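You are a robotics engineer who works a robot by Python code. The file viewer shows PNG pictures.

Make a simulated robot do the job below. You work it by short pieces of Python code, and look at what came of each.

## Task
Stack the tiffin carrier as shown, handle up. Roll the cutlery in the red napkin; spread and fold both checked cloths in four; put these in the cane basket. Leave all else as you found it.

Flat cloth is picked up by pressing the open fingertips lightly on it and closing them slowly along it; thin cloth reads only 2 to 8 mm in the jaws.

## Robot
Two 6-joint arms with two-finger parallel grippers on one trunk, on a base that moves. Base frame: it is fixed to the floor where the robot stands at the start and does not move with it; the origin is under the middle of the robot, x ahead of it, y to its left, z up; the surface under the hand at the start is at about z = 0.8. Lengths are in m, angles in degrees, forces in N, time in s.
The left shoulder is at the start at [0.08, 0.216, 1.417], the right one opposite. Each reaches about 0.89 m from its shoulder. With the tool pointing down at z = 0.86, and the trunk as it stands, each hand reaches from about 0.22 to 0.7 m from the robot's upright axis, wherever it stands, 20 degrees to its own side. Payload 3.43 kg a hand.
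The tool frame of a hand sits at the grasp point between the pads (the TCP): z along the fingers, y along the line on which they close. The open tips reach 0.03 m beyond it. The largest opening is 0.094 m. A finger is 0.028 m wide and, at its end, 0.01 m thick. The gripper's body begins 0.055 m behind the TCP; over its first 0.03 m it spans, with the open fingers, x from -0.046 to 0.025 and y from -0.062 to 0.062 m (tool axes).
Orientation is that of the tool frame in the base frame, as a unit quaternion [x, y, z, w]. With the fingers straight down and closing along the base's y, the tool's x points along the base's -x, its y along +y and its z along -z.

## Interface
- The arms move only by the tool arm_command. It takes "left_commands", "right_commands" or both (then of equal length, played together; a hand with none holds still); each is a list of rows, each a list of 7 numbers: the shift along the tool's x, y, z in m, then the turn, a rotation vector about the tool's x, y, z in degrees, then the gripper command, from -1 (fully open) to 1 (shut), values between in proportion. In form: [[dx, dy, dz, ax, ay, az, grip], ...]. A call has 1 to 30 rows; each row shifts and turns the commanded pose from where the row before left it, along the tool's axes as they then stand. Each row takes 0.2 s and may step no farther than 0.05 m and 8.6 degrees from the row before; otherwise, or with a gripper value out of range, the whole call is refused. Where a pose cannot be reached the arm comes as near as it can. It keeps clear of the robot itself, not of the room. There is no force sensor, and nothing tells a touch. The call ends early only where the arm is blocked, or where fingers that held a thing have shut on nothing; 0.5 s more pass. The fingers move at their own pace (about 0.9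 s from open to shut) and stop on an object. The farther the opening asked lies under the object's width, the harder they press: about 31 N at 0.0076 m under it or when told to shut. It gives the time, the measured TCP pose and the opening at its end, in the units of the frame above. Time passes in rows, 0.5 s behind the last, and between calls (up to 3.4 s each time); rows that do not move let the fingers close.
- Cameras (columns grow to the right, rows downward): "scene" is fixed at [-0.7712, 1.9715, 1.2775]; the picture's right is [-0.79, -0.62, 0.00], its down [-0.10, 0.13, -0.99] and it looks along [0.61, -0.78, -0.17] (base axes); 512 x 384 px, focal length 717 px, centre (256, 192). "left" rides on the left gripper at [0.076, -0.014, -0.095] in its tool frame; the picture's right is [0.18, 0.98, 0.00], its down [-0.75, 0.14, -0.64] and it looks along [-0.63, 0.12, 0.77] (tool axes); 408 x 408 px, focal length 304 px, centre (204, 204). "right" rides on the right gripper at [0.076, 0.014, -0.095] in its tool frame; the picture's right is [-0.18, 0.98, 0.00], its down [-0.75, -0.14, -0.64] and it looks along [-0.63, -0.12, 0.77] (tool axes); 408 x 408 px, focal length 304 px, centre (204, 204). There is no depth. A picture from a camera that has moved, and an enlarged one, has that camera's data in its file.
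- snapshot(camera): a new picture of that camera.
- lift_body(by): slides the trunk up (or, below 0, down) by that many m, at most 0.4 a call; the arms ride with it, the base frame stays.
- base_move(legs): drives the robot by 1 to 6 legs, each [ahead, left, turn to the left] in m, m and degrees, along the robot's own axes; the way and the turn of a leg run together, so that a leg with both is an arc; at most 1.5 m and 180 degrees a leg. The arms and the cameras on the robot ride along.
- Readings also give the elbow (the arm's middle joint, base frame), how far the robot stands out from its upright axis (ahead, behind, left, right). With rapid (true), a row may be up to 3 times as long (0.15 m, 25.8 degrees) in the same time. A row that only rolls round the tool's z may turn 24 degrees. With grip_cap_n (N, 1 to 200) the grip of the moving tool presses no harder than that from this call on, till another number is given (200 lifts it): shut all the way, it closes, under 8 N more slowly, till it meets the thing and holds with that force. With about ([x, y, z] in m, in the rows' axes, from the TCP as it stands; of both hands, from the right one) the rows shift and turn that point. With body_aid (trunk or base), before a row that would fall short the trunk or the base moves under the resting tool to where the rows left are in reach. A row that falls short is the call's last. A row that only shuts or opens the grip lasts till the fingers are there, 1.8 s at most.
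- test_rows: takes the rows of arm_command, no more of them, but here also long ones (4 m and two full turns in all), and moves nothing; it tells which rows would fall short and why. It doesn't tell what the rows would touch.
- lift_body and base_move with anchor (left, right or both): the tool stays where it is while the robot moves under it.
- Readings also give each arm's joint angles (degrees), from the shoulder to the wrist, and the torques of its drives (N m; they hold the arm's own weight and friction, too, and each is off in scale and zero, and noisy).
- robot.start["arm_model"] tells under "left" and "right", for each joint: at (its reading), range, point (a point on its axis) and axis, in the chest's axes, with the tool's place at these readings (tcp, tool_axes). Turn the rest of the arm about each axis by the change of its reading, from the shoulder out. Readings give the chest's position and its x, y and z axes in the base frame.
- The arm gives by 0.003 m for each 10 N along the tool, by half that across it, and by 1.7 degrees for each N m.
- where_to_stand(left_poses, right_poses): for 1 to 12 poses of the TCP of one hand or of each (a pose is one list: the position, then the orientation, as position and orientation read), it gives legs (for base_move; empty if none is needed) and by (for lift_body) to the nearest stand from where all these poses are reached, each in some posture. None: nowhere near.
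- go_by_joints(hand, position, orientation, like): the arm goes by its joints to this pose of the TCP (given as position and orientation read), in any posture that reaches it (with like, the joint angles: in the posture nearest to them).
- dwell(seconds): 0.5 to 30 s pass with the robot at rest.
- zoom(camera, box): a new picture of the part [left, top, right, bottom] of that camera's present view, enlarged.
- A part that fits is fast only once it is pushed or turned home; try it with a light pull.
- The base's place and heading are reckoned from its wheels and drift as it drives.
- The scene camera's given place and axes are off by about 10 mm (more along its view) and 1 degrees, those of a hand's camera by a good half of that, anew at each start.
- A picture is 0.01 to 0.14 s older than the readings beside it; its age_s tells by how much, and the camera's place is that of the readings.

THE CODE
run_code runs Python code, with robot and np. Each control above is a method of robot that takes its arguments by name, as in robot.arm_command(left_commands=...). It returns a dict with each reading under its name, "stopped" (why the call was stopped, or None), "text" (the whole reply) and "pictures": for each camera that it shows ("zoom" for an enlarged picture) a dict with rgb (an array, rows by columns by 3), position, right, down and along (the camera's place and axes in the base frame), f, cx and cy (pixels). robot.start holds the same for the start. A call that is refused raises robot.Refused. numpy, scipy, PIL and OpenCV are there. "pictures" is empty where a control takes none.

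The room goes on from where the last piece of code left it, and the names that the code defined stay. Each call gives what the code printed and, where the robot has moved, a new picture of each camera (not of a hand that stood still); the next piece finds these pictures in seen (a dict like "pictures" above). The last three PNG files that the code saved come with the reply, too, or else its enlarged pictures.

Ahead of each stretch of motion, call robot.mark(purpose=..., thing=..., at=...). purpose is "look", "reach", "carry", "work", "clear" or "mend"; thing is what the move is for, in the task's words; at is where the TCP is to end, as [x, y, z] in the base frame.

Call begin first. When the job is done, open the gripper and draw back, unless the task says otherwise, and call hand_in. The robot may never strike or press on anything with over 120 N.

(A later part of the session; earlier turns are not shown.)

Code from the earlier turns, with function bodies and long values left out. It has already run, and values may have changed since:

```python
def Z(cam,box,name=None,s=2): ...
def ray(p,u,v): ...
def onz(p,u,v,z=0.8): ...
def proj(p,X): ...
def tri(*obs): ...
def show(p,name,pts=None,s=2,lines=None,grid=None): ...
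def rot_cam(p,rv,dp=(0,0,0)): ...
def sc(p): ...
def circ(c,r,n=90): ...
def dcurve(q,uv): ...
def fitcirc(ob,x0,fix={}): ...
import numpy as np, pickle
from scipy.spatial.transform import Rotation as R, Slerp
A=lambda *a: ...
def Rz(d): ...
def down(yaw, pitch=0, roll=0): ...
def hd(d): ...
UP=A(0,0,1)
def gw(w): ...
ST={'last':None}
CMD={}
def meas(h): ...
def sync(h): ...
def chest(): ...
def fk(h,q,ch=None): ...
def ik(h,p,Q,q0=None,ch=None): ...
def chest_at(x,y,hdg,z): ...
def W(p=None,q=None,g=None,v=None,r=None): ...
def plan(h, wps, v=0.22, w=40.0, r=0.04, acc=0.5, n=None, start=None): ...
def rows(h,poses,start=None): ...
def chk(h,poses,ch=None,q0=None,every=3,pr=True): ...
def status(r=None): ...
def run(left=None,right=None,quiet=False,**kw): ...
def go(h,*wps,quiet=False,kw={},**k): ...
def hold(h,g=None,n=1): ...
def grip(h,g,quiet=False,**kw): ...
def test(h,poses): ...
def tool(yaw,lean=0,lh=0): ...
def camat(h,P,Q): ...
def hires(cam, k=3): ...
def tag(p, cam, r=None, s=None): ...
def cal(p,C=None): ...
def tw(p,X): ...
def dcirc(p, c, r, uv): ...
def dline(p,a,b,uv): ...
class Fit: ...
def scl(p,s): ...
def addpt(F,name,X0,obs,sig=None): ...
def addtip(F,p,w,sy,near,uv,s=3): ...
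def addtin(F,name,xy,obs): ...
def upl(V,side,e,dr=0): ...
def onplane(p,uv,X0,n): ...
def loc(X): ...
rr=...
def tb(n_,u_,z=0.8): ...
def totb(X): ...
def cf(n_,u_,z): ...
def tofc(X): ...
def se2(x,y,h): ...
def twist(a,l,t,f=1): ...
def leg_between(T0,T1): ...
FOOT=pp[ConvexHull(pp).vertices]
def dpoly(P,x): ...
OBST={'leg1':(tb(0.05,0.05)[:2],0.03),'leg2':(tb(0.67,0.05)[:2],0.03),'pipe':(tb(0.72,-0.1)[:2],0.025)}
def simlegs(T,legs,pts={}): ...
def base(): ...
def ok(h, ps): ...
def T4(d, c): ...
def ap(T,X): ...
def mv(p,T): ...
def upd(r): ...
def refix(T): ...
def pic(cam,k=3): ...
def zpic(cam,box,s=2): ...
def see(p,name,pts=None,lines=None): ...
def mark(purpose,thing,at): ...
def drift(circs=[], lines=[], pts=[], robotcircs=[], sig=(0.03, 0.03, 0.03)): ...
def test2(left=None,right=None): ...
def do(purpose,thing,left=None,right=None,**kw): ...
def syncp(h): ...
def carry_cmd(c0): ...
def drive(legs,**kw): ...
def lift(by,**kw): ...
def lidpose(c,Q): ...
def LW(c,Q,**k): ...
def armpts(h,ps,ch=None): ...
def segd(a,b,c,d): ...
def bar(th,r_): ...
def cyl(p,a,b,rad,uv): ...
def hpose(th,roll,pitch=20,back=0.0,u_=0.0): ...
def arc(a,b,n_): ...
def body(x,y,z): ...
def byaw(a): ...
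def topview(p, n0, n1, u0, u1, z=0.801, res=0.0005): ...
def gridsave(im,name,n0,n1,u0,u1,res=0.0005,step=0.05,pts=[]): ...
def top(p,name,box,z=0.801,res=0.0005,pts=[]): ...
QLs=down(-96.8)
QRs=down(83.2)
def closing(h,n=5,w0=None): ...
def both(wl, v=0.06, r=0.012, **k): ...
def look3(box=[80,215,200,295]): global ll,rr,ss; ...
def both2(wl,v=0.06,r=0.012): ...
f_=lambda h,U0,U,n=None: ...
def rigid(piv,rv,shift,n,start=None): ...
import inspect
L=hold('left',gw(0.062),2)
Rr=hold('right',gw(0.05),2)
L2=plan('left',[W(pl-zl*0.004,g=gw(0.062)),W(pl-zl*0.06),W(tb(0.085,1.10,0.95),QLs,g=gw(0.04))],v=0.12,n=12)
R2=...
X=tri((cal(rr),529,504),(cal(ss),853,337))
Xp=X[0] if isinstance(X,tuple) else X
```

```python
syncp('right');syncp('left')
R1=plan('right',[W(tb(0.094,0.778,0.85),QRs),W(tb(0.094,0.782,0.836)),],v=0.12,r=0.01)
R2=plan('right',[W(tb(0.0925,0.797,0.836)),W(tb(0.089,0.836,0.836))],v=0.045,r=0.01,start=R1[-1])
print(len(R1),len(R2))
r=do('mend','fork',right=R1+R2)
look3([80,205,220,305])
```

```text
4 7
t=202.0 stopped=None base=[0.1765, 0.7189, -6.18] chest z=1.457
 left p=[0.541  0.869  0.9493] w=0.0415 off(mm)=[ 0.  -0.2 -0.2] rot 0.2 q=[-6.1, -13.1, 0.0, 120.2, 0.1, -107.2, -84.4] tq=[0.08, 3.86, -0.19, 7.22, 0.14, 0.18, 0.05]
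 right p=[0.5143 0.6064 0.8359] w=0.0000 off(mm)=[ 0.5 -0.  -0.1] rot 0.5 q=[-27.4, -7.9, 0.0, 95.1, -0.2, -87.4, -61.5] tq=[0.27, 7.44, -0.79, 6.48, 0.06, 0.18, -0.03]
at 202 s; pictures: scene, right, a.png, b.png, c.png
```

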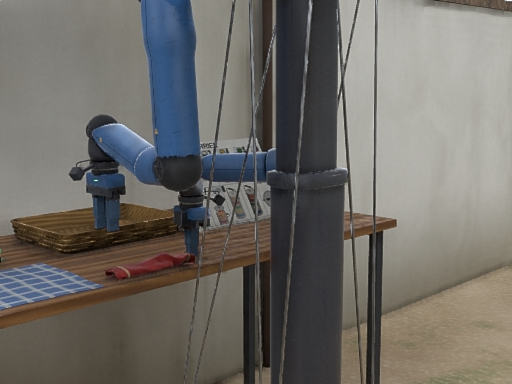

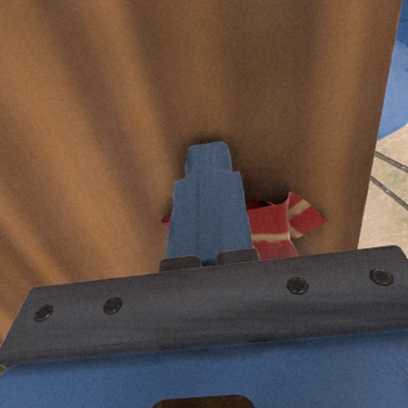

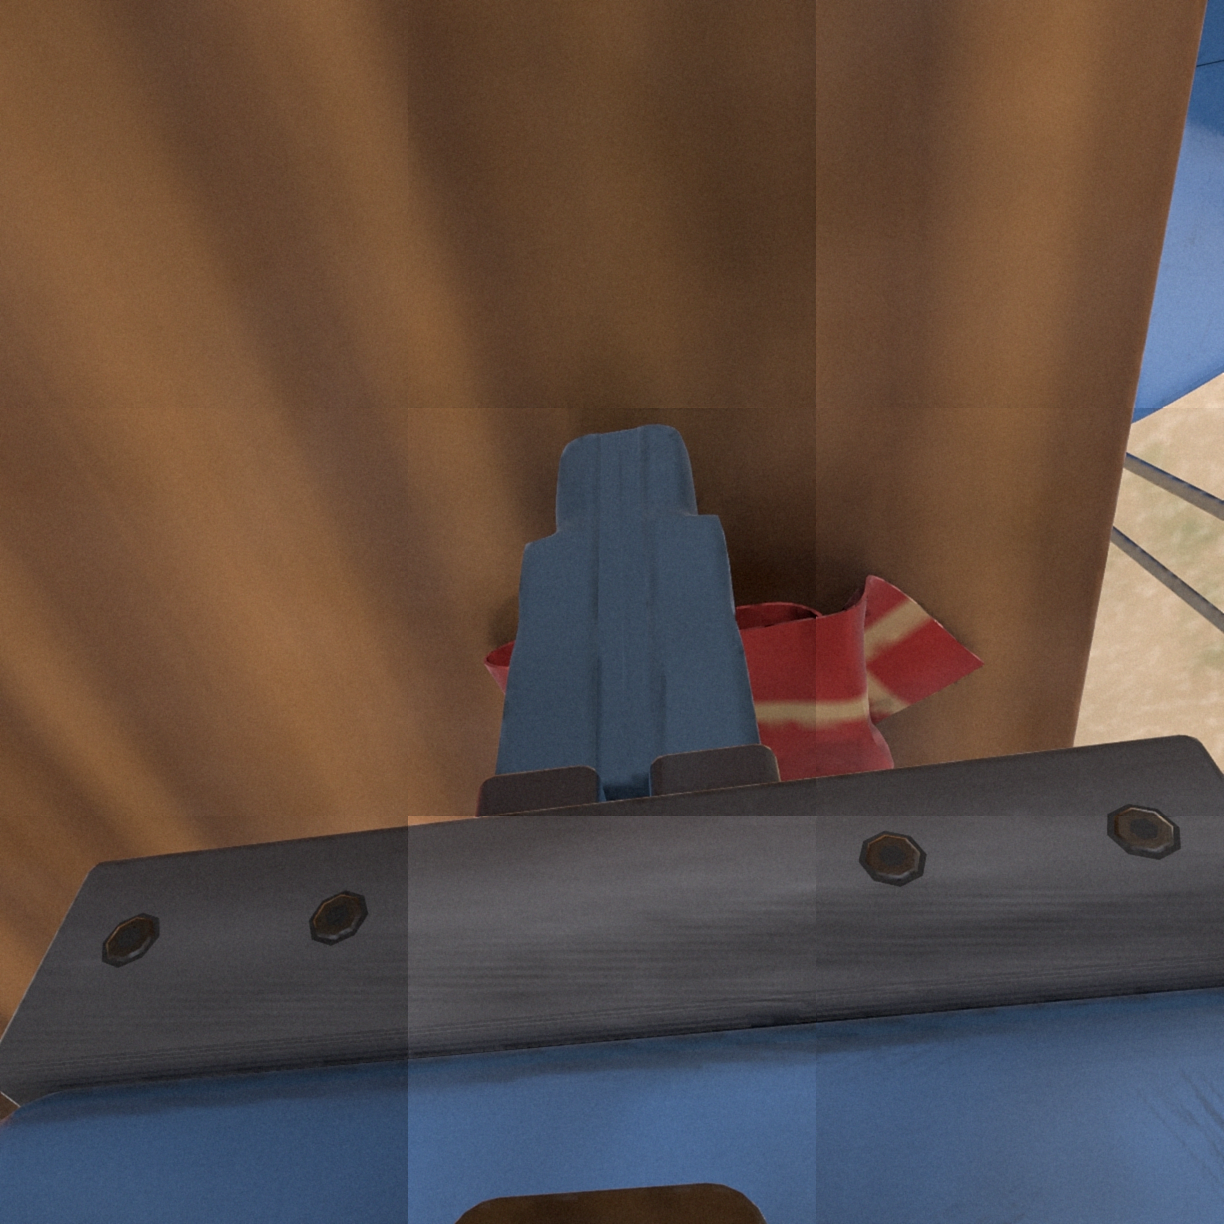

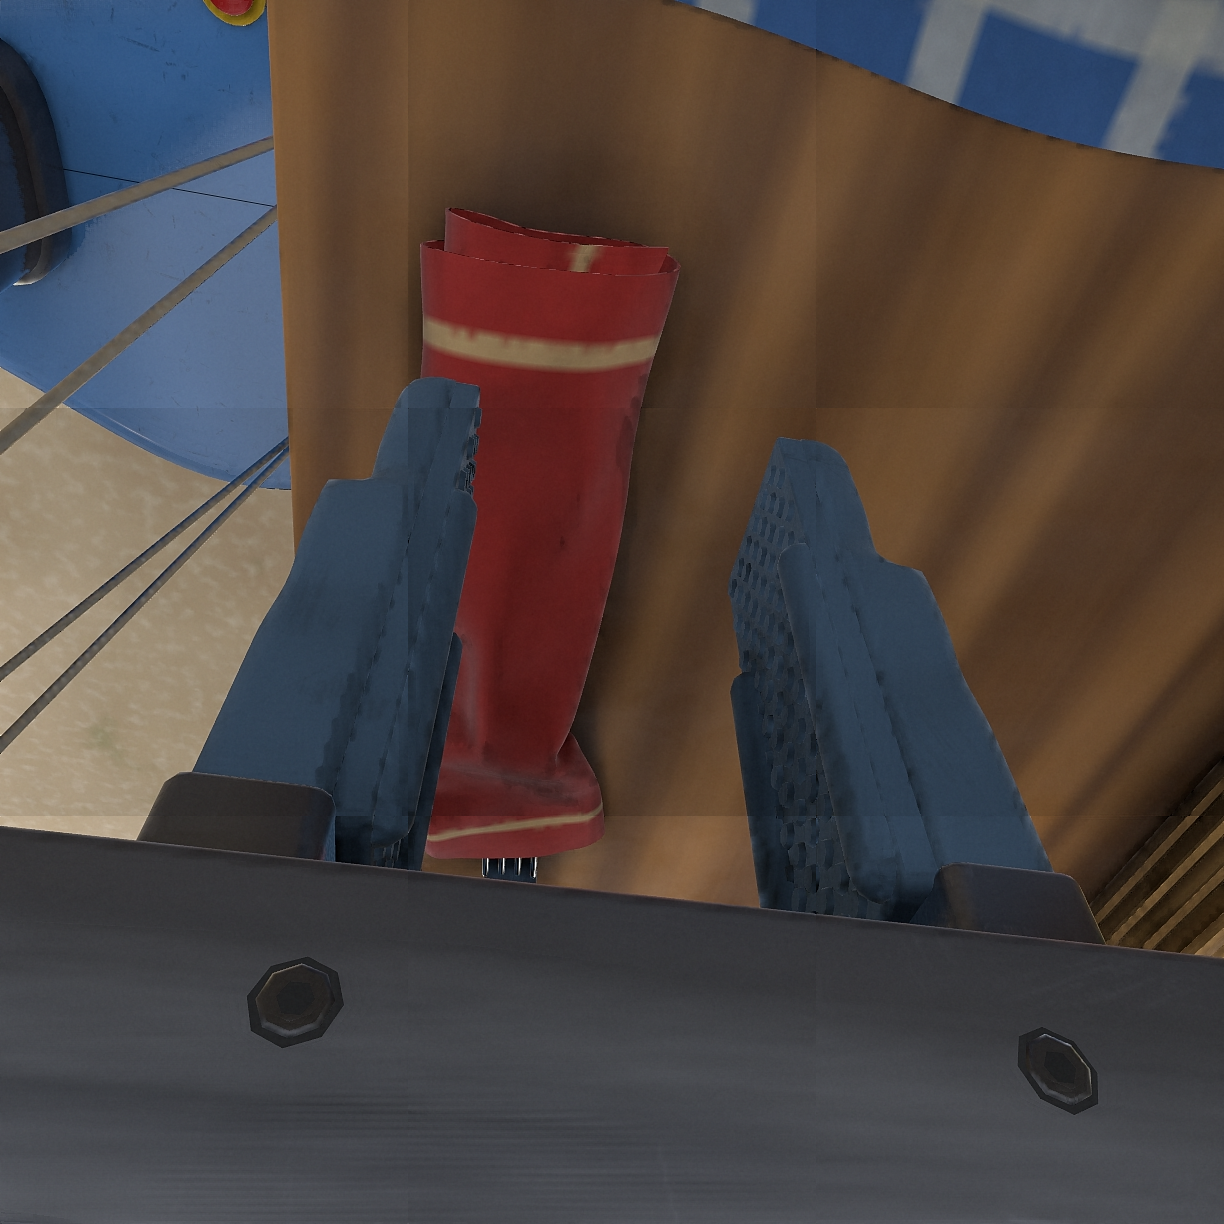

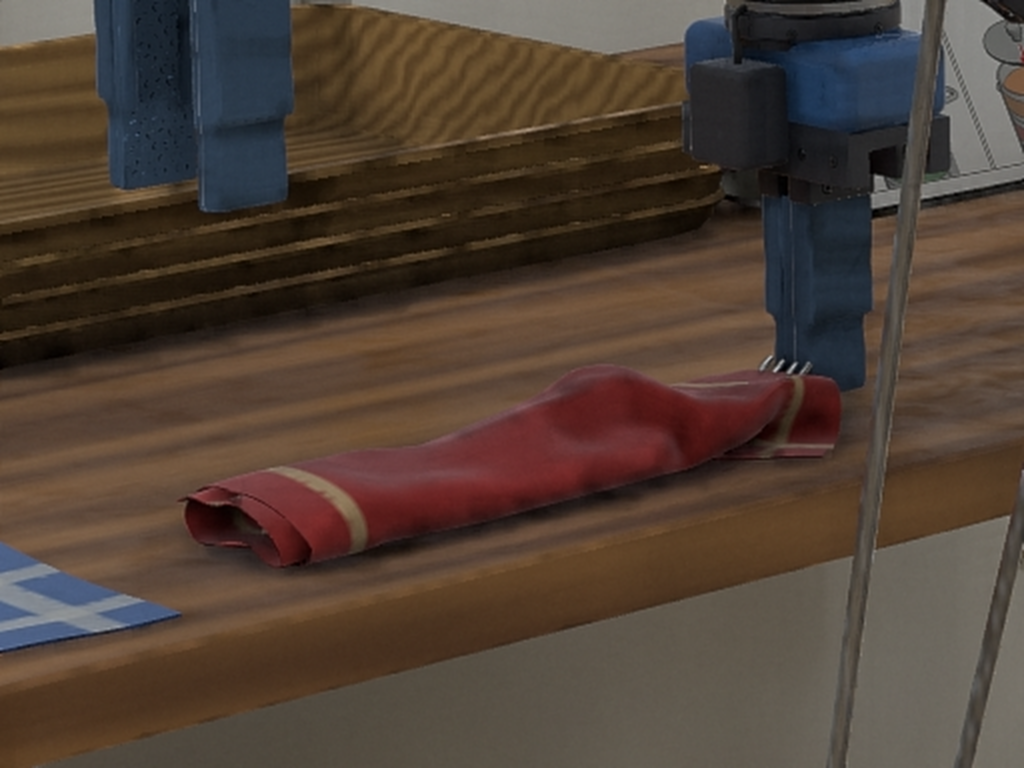

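```python
syncp('right');syncp('left')
Lp=plan('left',[W(tb(0.12,1.20,1.07),down(13,25),g=-1)],v=0.2,w=50)
Rp=plan('right',[W(tb(0.091,0.822,0.842)),W(tb(0.095,0.825,0.90)),W(tb(0.16,0.93,0.97),down(50,15),g=gw(0.06))],v=0.15,r=0.03,n=len(Lp))
print(len(Lp),len(Rp))
print(test2(Lp,Rp))
```

```text
14 14
True
at 202 s; pictures: scene
```

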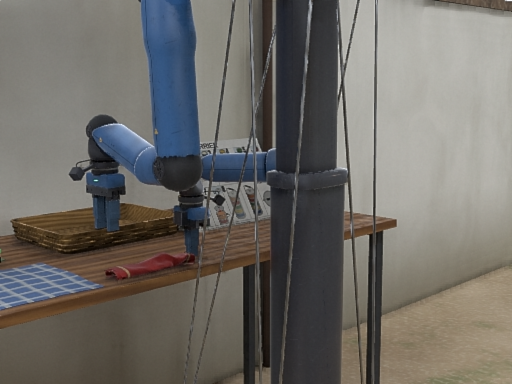

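```python
r=do('reach','checked cloths',left=Lp,right=Rp)
rr=pic('right');ll=pic('left')
see(rr,'a.png');see(ll,'b.png')
top(cal(ll),'c.png',(0.0,0.8,0.95,1.65),0.801,0.0008)
```

```text
Traceback (most recent call last):
  File "code77", line 1, in <module>
    r=do('reach','checked cloths',left=Lp,right=Rp)
Refused: row 3 steps farther than a row can; nothing moved
at 202 s; pictures: scene
```

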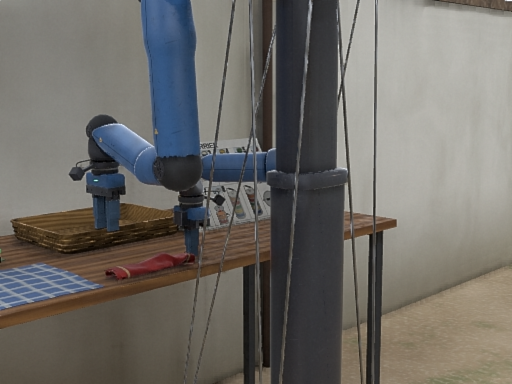

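```python
Lp=plan('left',[W(tb(0.12,1.20,1.07),down(13,25),g=-1)],v=0.2,w=40)
Rp=plan('right',[W(tb(0.091,0.822,0.842)),W(tb(0.095,0.825,0.90)),W(tb(0.16,0.93,0.97),down(50,15),g=gw(0.06))],v=0.15,r=0.03,n=len(Lp))
def steps(h,P):
    q=[CMD[h]]+list(P)
    return max(np.linalg.norm(b[0]-a[0]) for a,b in zip(q,q[1:])),max(np.degrees((a[1].inv()*b[1]).magnitude()) for a,b in zip(q,q[1:]))
print(len(Lp),steps('left',Lp),steps('right',Rp))
r=do('reach','checked cloths',left=Lp,right=Rp)
rr=pic('right');ll=pic('left')
see(rr,'a.png');see(ll,'b.png')
top(cal(ll),'c.png',(0.0,0.8,0.95,1.65),0.801,0.0008)
```

```text
18 (np.float64(0.009920097371669361), np.float64(6.896890349221188)) (np.float64(0.017023100601889003), np.float64(3.130648382804785))
t=206.3 stopped=None base=[0.1765, 0.7189, -6.18] chest z=1.457
 left p=[0.5876 0.964  1.07  ] w=0.0938 off(mm)=[-0.1 -0.2  0. ] rot 0.1 q=[10.7, -14.1, 0.0, 140.6, -3.6, -101.5, 6.9] tq=[-0.01, 2.81, -0.15, 7.02, 0.08, 0.64, -0.03]
 right p=[0.5973 0.6907 0.9693] w=0.0609 off(mm)=[ 1.9 -0.7 -0.7] rot 0.5 q=[-30.9, 2.5, 0.0, 106.9, 6.3, -96.1, -23.3] tq=[-0.12, 9.68, -0.82, 7.32, 0.12, 0.5, -0.08]
at 206 s; pictures: scene, right, left, a.png, b.png, c.png
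```

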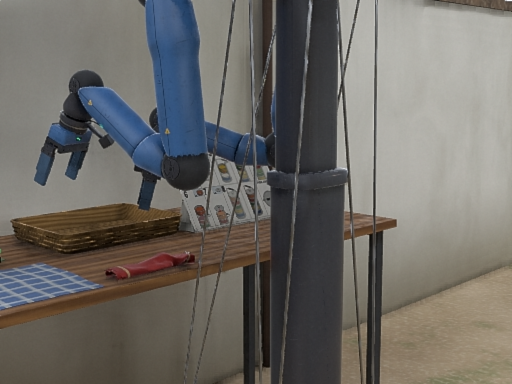

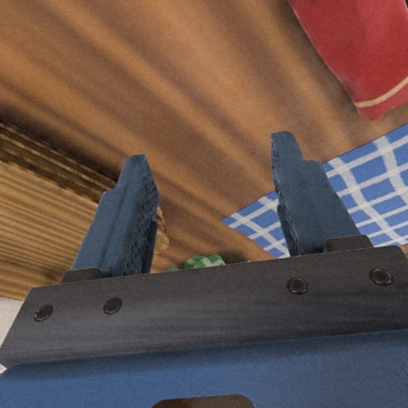

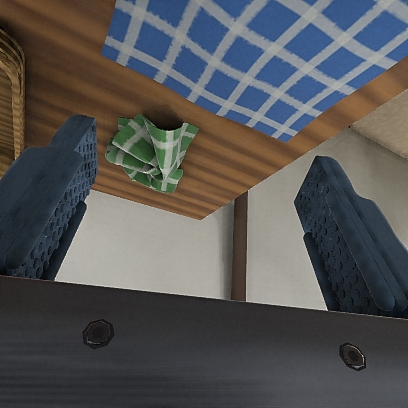

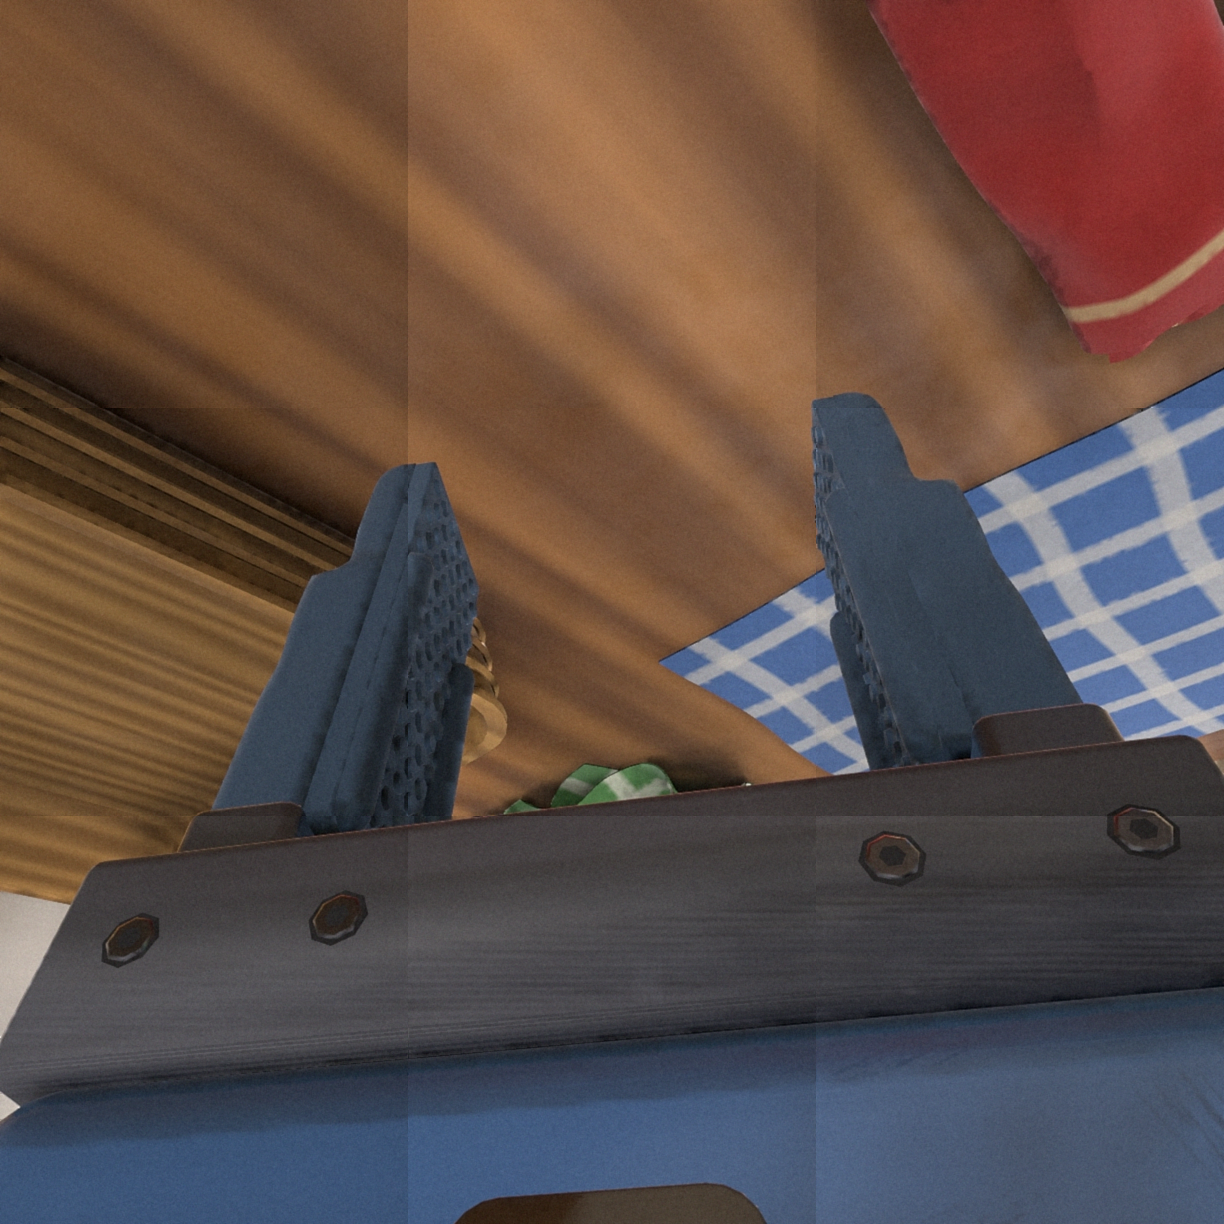

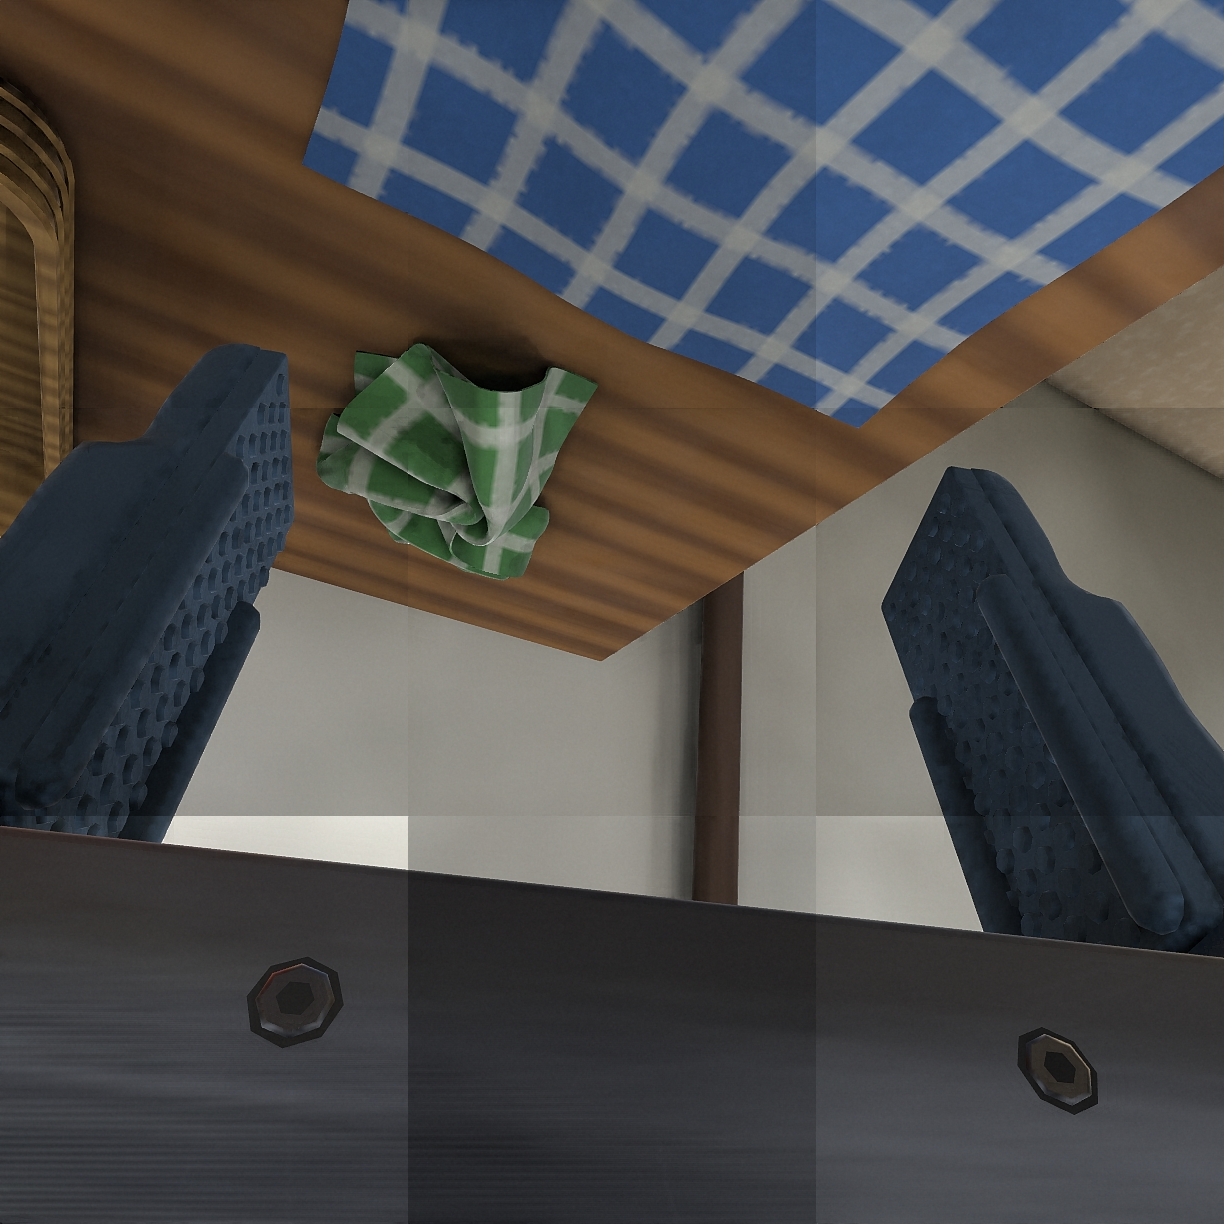

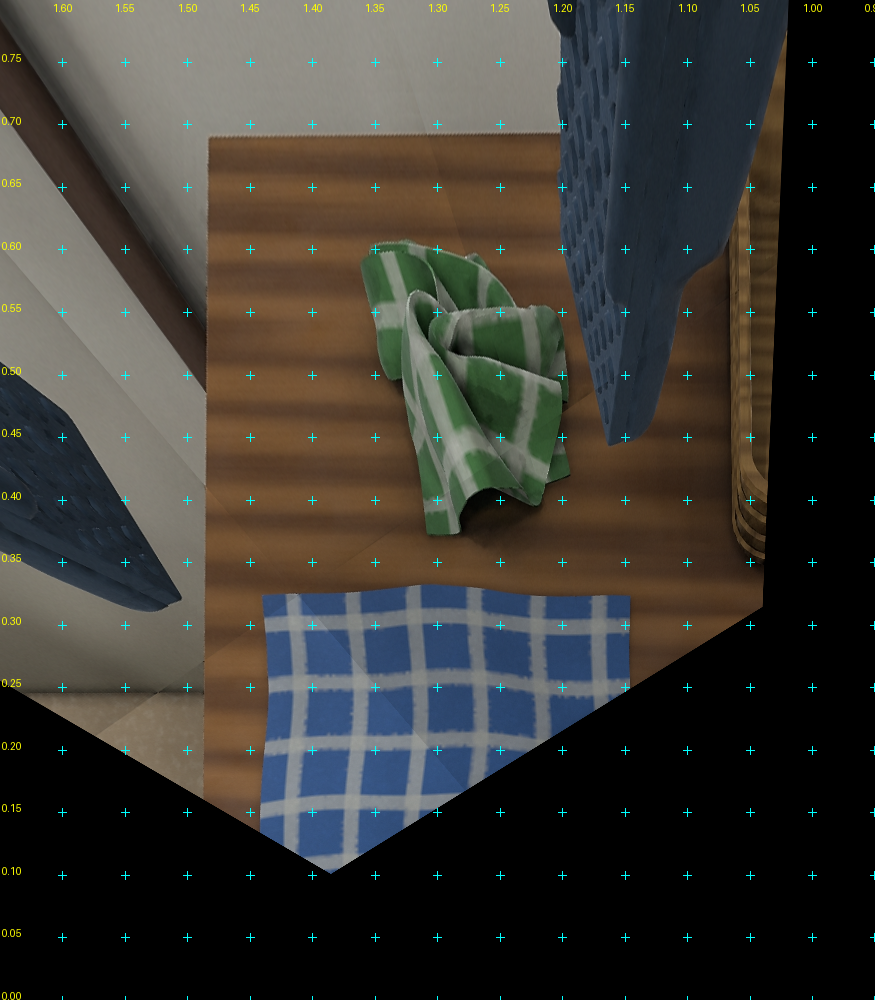

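```python
gz=zpic('left',[95,100,215,205]); see(gz,'a.png')
sz=zpic('scene',[0,225,110,320]); see(sz,'b.png')
print(gz['rgb'].shape, gz['position'])
GL0=ll; GZ0=gz
for nm,(u,v) in dict(farR=(303,163),farL=(863,428)).items(): print(nm,totb(onz(cal(ll),u,v,0.801)))
print('farR by right',totb(onz(cal(rr),659,661,0.801)))
print('table corner',totb(onz(cal(ll),602,661,0.8)))
print(OBST)
```

```text
(816, 816, 3) [0.4843 0.9256 1.1239]
farR [0.3258 1.1457 0.801 ]
farL [0.3258 1.4495 0.801 ]
farR by right [0.3253 1.1441 0.801 ]
table corner [0.71   1.4972 0.8   ]
{'leg1': (array([ 0.382 , -0.1694]), 0.03), 'leg2': (array([ 0.9977, -0.2428]), 0.03), 'pipe': (array([ 1.0736, -0.4669]), 0.022)}
at 206 s; pictures: a.png, b.png
```

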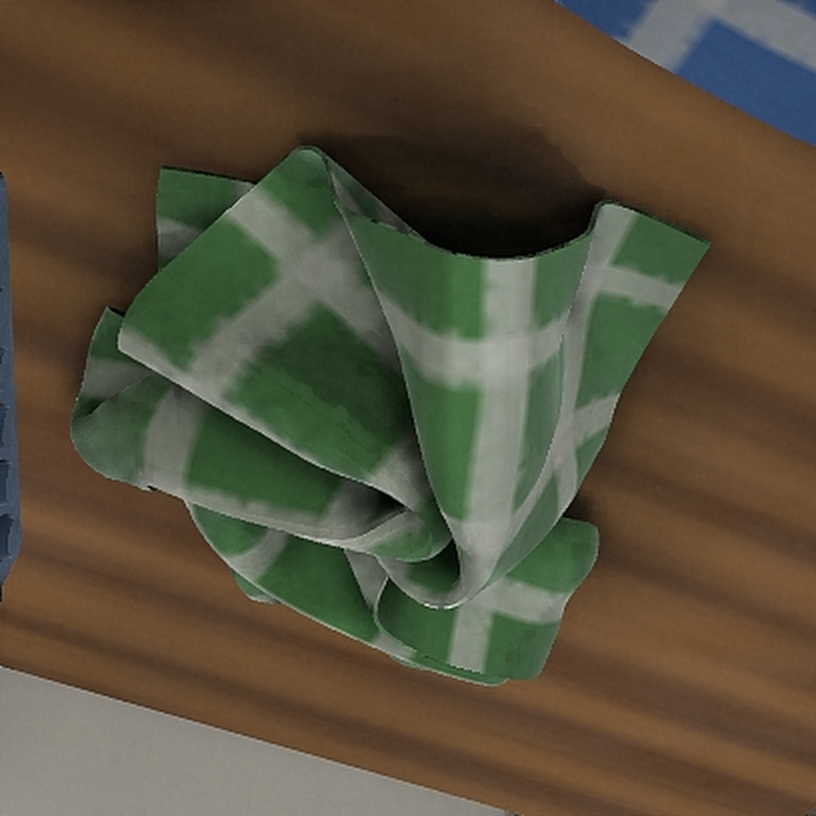

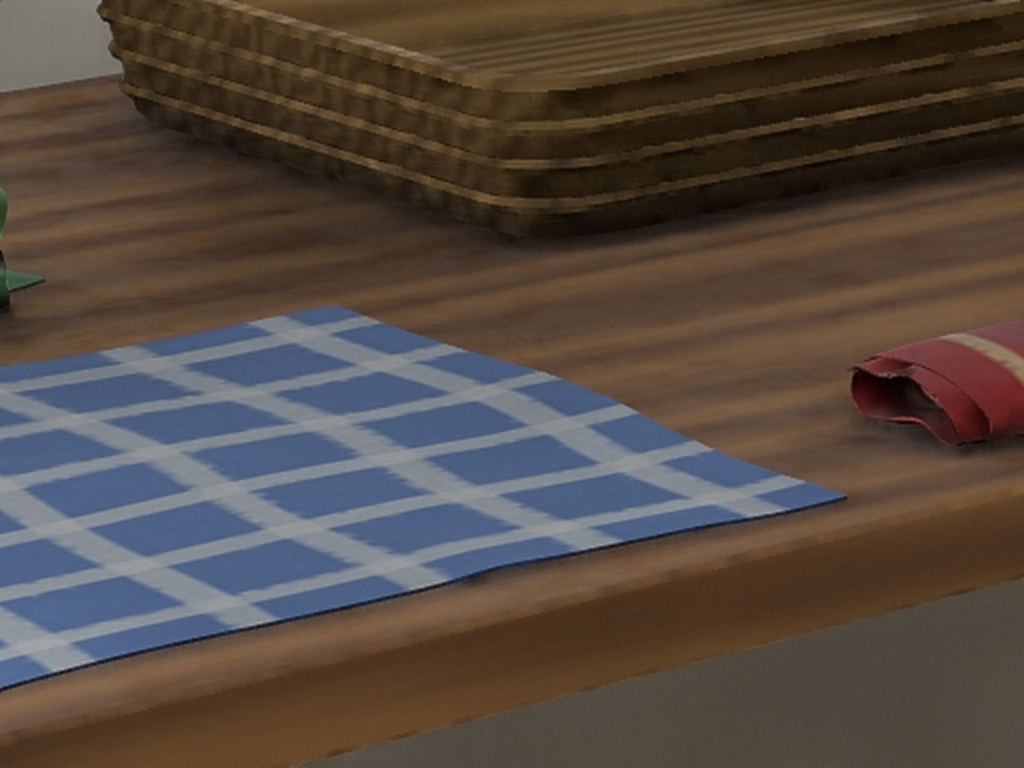

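```python
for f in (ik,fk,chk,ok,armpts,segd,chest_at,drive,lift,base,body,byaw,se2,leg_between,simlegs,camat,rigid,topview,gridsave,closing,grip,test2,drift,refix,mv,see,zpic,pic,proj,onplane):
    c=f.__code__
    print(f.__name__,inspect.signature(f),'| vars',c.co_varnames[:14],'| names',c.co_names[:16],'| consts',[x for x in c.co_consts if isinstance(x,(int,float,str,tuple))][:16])
ss=pic('scene'); see(ss,'a.png'); print(ss['rgb'].shape)
print(robot.start.keys())
print(r['text'][:1500])
```

```text
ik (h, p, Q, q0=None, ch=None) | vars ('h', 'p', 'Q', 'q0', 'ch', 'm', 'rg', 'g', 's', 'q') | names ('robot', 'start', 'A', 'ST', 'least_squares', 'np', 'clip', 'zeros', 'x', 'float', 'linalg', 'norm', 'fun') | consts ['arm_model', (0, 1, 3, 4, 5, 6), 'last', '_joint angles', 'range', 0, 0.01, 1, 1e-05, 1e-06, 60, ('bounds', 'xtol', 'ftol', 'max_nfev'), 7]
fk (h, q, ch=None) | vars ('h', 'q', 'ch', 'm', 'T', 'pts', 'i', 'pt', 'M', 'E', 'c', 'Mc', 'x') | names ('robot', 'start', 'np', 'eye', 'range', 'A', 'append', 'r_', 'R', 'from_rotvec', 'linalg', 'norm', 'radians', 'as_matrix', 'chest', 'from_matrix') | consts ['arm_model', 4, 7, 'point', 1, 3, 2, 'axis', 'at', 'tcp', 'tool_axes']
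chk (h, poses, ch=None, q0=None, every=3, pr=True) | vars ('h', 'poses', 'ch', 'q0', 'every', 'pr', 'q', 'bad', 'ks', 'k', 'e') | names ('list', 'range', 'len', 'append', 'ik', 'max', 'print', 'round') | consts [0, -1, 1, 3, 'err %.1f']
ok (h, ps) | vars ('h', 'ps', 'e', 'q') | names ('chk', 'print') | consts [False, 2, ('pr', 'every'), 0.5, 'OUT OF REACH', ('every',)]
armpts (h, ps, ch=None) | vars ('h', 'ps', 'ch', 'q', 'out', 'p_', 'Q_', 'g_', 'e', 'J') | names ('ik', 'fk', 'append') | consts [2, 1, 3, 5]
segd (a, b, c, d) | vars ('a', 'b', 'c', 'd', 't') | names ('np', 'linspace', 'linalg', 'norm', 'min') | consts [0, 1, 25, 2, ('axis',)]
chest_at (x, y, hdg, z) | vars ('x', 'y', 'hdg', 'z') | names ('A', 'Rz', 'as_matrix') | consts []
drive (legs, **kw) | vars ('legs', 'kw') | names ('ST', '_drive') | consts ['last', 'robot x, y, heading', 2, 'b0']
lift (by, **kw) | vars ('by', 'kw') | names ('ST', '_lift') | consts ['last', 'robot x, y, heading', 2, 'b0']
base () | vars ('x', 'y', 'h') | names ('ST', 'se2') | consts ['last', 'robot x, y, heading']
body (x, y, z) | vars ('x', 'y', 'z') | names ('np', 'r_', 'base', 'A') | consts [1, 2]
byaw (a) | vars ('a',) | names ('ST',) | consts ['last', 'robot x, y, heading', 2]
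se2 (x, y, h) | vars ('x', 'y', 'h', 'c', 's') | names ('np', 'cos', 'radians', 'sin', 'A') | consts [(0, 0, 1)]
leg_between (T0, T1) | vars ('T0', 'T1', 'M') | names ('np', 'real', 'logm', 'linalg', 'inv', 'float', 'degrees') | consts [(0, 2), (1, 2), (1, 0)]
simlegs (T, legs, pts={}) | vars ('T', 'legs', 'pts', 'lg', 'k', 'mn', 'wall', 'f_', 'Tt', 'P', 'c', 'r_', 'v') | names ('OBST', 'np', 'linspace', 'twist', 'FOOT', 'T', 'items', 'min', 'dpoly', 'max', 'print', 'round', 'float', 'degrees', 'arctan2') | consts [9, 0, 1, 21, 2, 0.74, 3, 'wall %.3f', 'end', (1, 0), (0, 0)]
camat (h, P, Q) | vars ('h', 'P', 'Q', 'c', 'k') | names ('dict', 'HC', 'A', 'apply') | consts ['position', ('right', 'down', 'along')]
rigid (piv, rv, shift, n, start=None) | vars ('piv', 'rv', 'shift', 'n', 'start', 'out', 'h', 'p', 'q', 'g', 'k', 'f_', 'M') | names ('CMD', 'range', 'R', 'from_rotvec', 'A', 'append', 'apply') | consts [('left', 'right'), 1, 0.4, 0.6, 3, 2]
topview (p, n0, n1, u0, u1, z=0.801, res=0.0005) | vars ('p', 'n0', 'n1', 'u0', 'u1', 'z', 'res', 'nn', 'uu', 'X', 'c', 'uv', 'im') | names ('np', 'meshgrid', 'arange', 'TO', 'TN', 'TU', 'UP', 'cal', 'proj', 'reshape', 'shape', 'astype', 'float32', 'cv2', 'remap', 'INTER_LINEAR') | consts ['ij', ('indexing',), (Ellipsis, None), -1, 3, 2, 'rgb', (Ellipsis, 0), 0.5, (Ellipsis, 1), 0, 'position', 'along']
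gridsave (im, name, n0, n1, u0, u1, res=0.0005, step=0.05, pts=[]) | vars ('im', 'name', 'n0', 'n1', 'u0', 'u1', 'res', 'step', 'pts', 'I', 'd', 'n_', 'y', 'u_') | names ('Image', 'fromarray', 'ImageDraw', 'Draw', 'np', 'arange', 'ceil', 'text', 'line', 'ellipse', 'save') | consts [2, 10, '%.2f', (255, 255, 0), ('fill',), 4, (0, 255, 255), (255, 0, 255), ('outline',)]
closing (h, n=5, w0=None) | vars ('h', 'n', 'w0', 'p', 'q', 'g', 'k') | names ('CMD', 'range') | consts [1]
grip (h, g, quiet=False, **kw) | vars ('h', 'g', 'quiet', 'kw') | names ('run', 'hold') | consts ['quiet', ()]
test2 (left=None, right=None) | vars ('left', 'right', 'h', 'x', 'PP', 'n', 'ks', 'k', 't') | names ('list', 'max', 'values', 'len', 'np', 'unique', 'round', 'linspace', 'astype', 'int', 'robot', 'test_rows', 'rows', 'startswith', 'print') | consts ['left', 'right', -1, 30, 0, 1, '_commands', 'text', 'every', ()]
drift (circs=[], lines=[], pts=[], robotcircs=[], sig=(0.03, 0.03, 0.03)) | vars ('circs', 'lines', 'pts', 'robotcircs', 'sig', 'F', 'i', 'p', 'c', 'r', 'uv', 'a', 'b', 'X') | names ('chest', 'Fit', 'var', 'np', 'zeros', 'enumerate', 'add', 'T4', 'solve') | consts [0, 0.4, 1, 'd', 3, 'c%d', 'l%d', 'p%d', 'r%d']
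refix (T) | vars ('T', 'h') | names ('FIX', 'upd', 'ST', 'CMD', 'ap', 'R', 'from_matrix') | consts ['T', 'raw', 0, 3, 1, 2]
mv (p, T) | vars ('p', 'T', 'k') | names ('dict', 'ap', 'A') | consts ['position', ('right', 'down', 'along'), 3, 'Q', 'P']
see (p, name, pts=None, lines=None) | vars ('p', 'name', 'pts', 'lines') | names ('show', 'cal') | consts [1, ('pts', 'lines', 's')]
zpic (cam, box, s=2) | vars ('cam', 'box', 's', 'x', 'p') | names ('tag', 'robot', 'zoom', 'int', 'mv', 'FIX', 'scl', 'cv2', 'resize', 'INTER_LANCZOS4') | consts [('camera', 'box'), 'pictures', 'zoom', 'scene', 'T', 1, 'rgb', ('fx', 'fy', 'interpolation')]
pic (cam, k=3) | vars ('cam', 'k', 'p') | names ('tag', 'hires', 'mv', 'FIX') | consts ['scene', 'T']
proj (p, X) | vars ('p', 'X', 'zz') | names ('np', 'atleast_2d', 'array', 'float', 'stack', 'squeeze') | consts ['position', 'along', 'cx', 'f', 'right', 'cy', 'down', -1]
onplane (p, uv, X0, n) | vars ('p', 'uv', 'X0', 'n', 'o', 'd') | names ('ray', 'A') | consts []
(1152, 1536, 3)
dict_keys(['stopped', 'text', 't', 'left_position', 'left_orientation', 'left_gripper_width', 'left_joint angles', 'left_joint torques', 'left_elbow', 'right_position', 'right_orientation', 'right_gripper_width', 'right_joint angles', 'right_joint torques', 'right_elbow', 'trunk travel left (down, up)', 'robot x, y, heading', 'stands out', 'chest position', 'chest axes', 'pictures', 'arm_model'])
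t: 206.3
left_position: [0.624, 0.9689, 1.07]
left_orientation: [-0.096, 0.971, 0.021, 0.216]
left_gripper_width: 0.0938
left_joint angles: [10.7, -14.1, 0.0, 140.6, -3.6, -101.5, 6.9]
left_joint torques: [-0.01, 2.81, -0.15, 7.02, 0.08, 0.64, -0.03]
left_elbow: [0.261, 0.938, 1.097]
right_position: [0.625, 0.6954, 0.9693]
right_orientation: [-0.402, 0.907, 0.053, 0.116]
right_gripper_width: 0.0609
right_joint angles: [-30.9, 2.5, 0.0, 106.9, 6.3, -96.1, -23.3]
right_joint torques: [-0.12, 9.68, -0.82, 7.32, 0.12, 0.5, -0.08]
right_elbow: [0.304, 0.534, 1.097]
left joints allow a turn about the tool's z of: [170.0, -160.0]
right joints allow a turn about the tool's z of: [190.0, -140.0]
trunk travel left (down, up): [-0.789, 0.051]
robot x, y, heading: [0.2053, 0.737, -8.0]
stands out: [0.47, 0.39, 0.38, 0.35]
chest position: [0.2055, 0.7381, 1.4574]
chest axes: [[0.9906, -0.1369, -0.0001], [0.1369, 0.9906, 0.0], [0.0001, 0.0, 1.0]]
at 206 s; pictures: a.png
```

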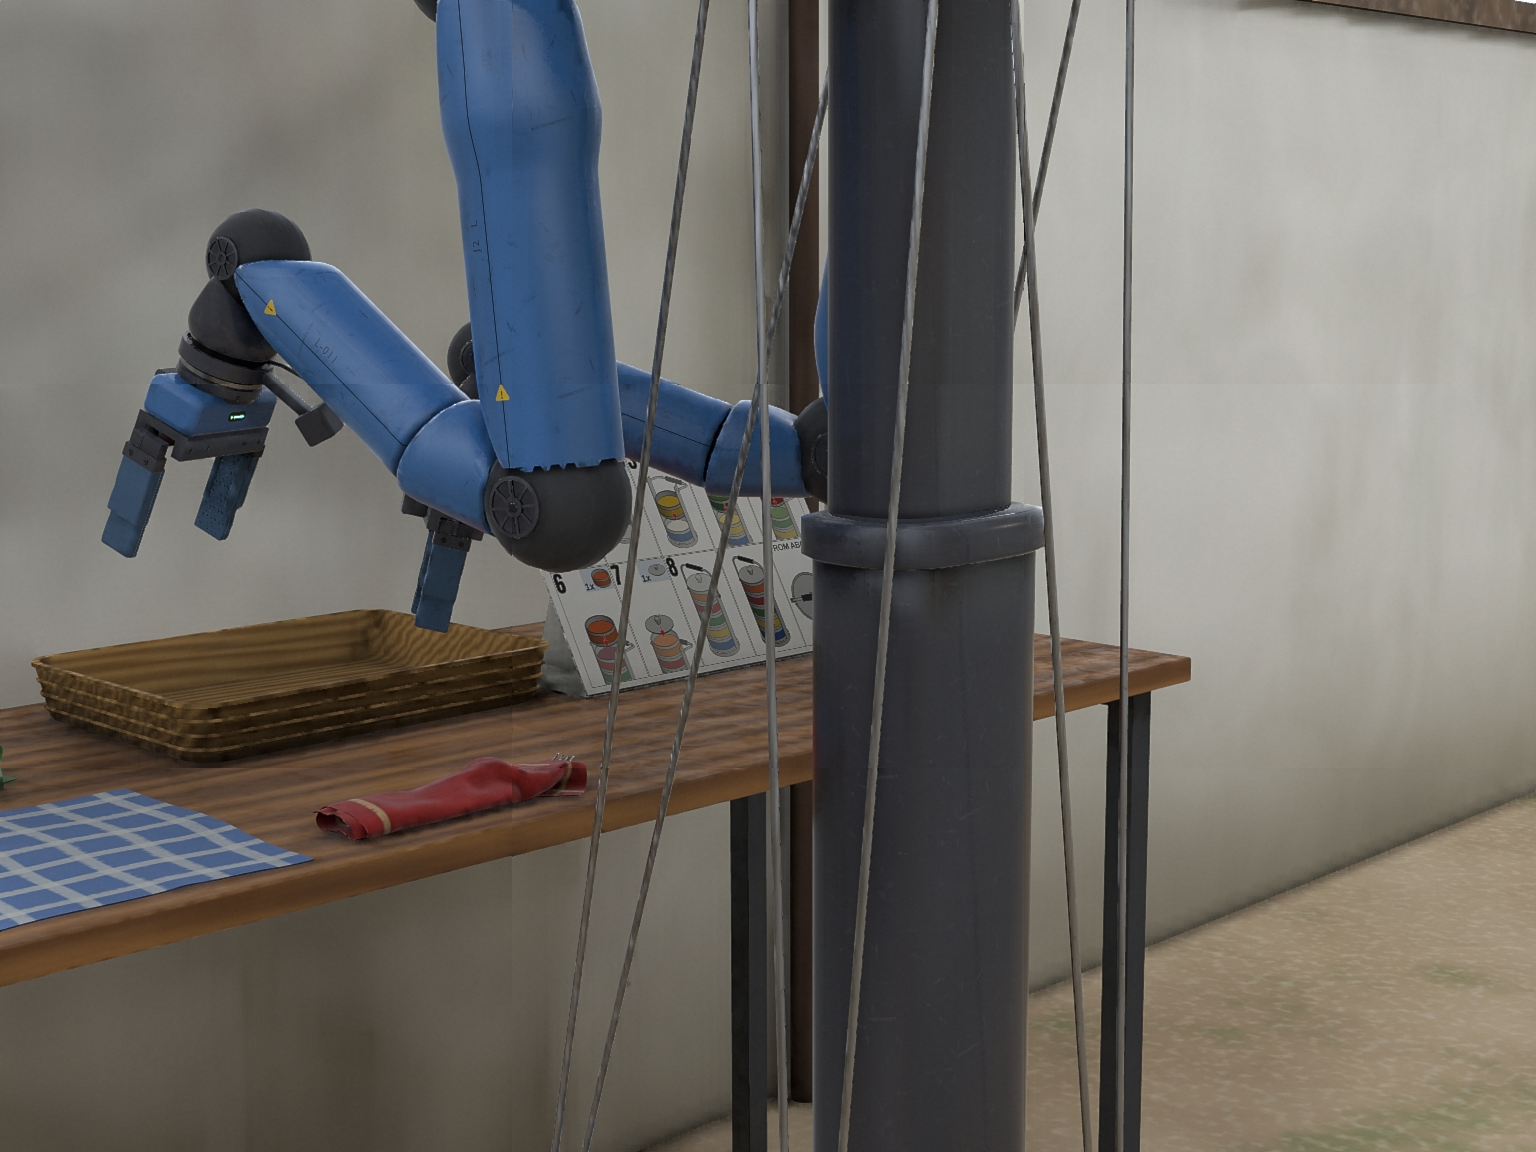

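```python
cl=dict(cal(ll)); cl.update(camat('left',A([0.541,0.8692,0.9495]),QLs))
print({k:np.round(v,3) for k,v in camat('left',*meas('left')).items()}, np.round(cal(ll)['position'],3),np.round(cal(ll)['along'],3))
def pl_(p,a,b):
    o,d1=ray(p,*a); o,d2=ray(p,*b); n_=np.cross(d1,d2); n_/=np.linalg.norm(n_); return n_,n_@o
Sc={'S1':((703,0),(557,1150)),'S2':((828,75),(587,1150)),'S7':((1077,0),(1017,320))}
Lc={'L1':((0,255),(275,143)),'L2':((0,440),(275,210)),'L3':((0,675),(288,440)),'L4':((0,748),(288,445))}
Bi=np.linalg.inv(base())
for s_,l_ in [('S1','L1'),('S1','L2'),('S2','L1'),('S2','L2'),('S7','L3'),('S7','L4')]:
    n1,d1=pl_(cal(ss),*Sc[s_]); n2,d2=pl_(cl,*Lc[l_])
    out=[]
    for z in (0.3,0.78,1.3):
        xy=np.linalg.solve(A([n1[:2],n2[:2]]),[d1-n1[2]*z,d2-n2[2]*z]); out.append((Bi@np.r_[xy,1])[:2].round(3))
    print(s_,l_,out)
print(FOOT.round(2).T if hasattr(FOOT,'round') else FOOT)
```

```text
{'position': array([0.484, 0.926, 1.124]), 'right': array([-0.386,  0.919, -0.079]), 'down': array([0.368, 0.231, 0.901]), 'along': array([ 0.846,  0.319, -0.427]), 'f': np.float64(304.3), 'cx': np.float64(204.0), 'cy': np.float64(204.0)} [0.49  0.928 1.119] [ 0.844  0.314 -0.435]
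S1 L1 [array([ 0.507, -0.164]), array([ 0.238, -0.001]), array([-0.053,  0.175])]
S1 L2 [array([ 0.677, -0.324]), array([ 0.365, -0.121]), array([0.028, 0.099])]
S2 L1 [array([ 0.488, -0.178]), array([ 0.197, -0.031]), array([-0.118,  0.128])]
S2 L2 [array([ 0.66 , -0.359]), array([ 0.337, -0.178]), array([-0.013,  0.018])]
S7 L3 [array([ 1.662, -2.179]), array([ 0.819, -1.207]), array([-0.094, -0.155])]
S7 L4 [array([ 1.635, -2.144]), array([ 0.868, -1.272]), array([ 0.037, -0.327])]
[[ 0.   -0.25 -0.29 -0.31 -0.33 -0.34 -0.33 -0.31 -0.29 -0.25 -0.    0.04
   0.08  0.13  0.17  0.21  0.23  0.25  0.26  0.26  0.25  0.23  0.21  0.17
   0.13  0.09  0.04]
 [ 0.28  0.14  0.12  0.08  0.04  0.   -0.04 -0.08 -0.12 -0.14 -0.28 -0.3
  -0.31 -0.3  -0.28 -0.26 -0.22 -0.18 -0.14  0.14  0.18  0.22  0.26  0.28
   0.3   0.31  0.3 ]]
at 206 s; pictures: none, as the robot has not moved
```

```python
HCC={}
for h,pp in (('left',ll),('right',rr)):
    P_,Q_=meas(h); c=cal(pp)
    HCC[h]={k:Q_.inv().apply(c[k]) for k in ('right','down','along')}; HCC[h]['position']=Q_.inv().apply(c['position']-P_)
    HCC[h].update(f=c['f'],cx=c['cx'],cy=c['cy'])
def camc(h,P,Q):
    c=HCC[h]; o_={k:Q.apply(c[k]) for k in ('right','down','along')}; o_['position']=P+Q.apply(c['position']); o_.update(f=c['f'],cx=c['cx'],cy=c['cy']); return o_
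cl=camc('left',A([0.541,0.8692,0.9495]),QLs)
for s_,l_ in [('S1','L1'),('S1','L2'),('S2','L1'),('S2','L2'),('S7','L3'),('S7','L4')]:
    n1,d1=pl_(cal(ss),*Sc[s_]); n2,d2=pl_(cl,*Lc[l_])
    out=[]
    for z in (0.3,0.78,1.3):
        xy=np.linalg.solve(A([n1[:2],n2[:2]]),[d1-n1[2]*z,d2-n2[2]*z]); out.append((Bi@np.r_[xy,1])[:2].round(3))
    print(s_,l_,out)
print(ST.keys(), chest())
```

```text
S1 L1 [array([0.213, 0.114]), array([0.116, 0.114]), array([0.011, 0.114])]
S1 L2 [array([0.216, 0.111]), array([0.155, 0.077]), array([0.089, 0.041])]
S2 L1 [array([0.211, 0.113]), array([0.078, 0.093]), array([-0.065,  0.072])]
S2 L2 [array([0.214, 0.109]), array([0.123, 0.047]), array([ 0.024, -0.021])]
S7 L3 [array([ 0.132, -0.168]), array([ 0.017, -0.153]), array([-0.108, -0.136])]
S7 L4 [array([ 0.132, -0.168]), array([ 0.04 , -0.183]), array([-0.059, -0.2  ])]
dict_keys(['last', 'raw', 'b0']) (array([0.1766, 0.72  , 1.4574]), array([[ 0.9945,  0.1053,  0.0001],
       [-0.1053,  0.9945,  0.    ],
       [-0.0001,  0.    ,  1.    ]]))
at 206 s; pictures: none, as the robot has not moved
```

```python
HN,HU=-6.8,83.2
def rotv(ax,deg): return R.from_rotvec(A(ax,float)/np.linalg.norm(ax)*np.radians(deg)) if False else R.from_rotvec(np.array(ax,float)/np.linalg.norm(ax)*np.radians(deg))
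def leanto(Q,d,deg):
    "lean the fingers toward horizontal direction d"
    d=np.array(d,float); d[2]=0
    return rotv(np.cross(d,UP),deg)*Q
def tipose(tip,Q,g): return (tip-Q.apply([0,0,0.03]),Q,g)
def sm(x): x=np.clip(x,0,1); return x*x*(3-2*x)
def foldpath(T0,T1,Q0,b=0.10,lean=35,pitch=0,pd=None,n=20,g=1.0,s0=0.25):
    "tip from T0 to T1 over a sine arch; fingers lean back toward the crease at the end; extra pitch toward pd at the top"
    out=[]; d=T0-T1
    for k in range(1,n+1):
        t=k/n; s=0.45*t+0.55*sm(t)
        tip=T0+(T1-T0)*s+UP*b*np.sin(np.pi*s)
        Q=leanto(Q0,d,lean*sm((s-s0)/(0.95-s0)))
        if pitch: Q=leanto(Q,pd,pitch*np.sin(np.pi*s)**1.5)
        out.append(tipose(tip,Q,g))
    return out
def evalpair(Lp,Rp,ch):
    res={}
    J={}
    for h,P in (('left',Lp),('right',Rp)):
        q=None; es=[]; J[h]=[]
        for p_,Q_,g_ in P:
            q,e=ik(h,p_,Q_,q0=q,ch=ch); es.append(e); J[h].append(fk(h,q,ch))
        res[h]=round(max(es),1)
    return res,J
x=fk('left',ST['last']['left_joint angles']); print(type(x),[np.shape(y) if not isinstance(y,R) else 'R' for y in x]); print(np.round(x[2],3))
print(ik('left',*meas('left')))
print(np.round(armpts('left',[CMD['left']])[0],3))
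for j in range(7): print(robot.start['arm_model']['left']['range'][j])
```

```text
<class 'tuple'> [(3,), 'R', (7, 3)]
[[0.279 0.926 1.559]
 [0.279 0.926 1.457]
 [0.252 0.924 1.352]
 [0.227 0.922 1.097]
 [0.33  0.93  1.128]
 [0.503 0.944 1.256]
 [0.532 0.951 1.193]]
(array([  10.7383,  -14.1265,    0.    ,  140.5415,   -3.5911, -101.5493,
          6.9262]), 7.04049124014679e-13)
Traceback (most recent call last):
  File "code83", line 30, in <module>
    print(np.round(armpts('left',[CMD['left']])[0],3))
          ~~~~~~~~^^^^^^^^^^^^^^^^^^^^^^^^^^^^^^^^^^^
ValueError: setting an array element with a sequence. The requested array has an inhomogeneous shape after 1 dimensions. The detected shape was (6,) + inhomogeneous part.
at 206 s; pictures: none, as the robot has not moved
```

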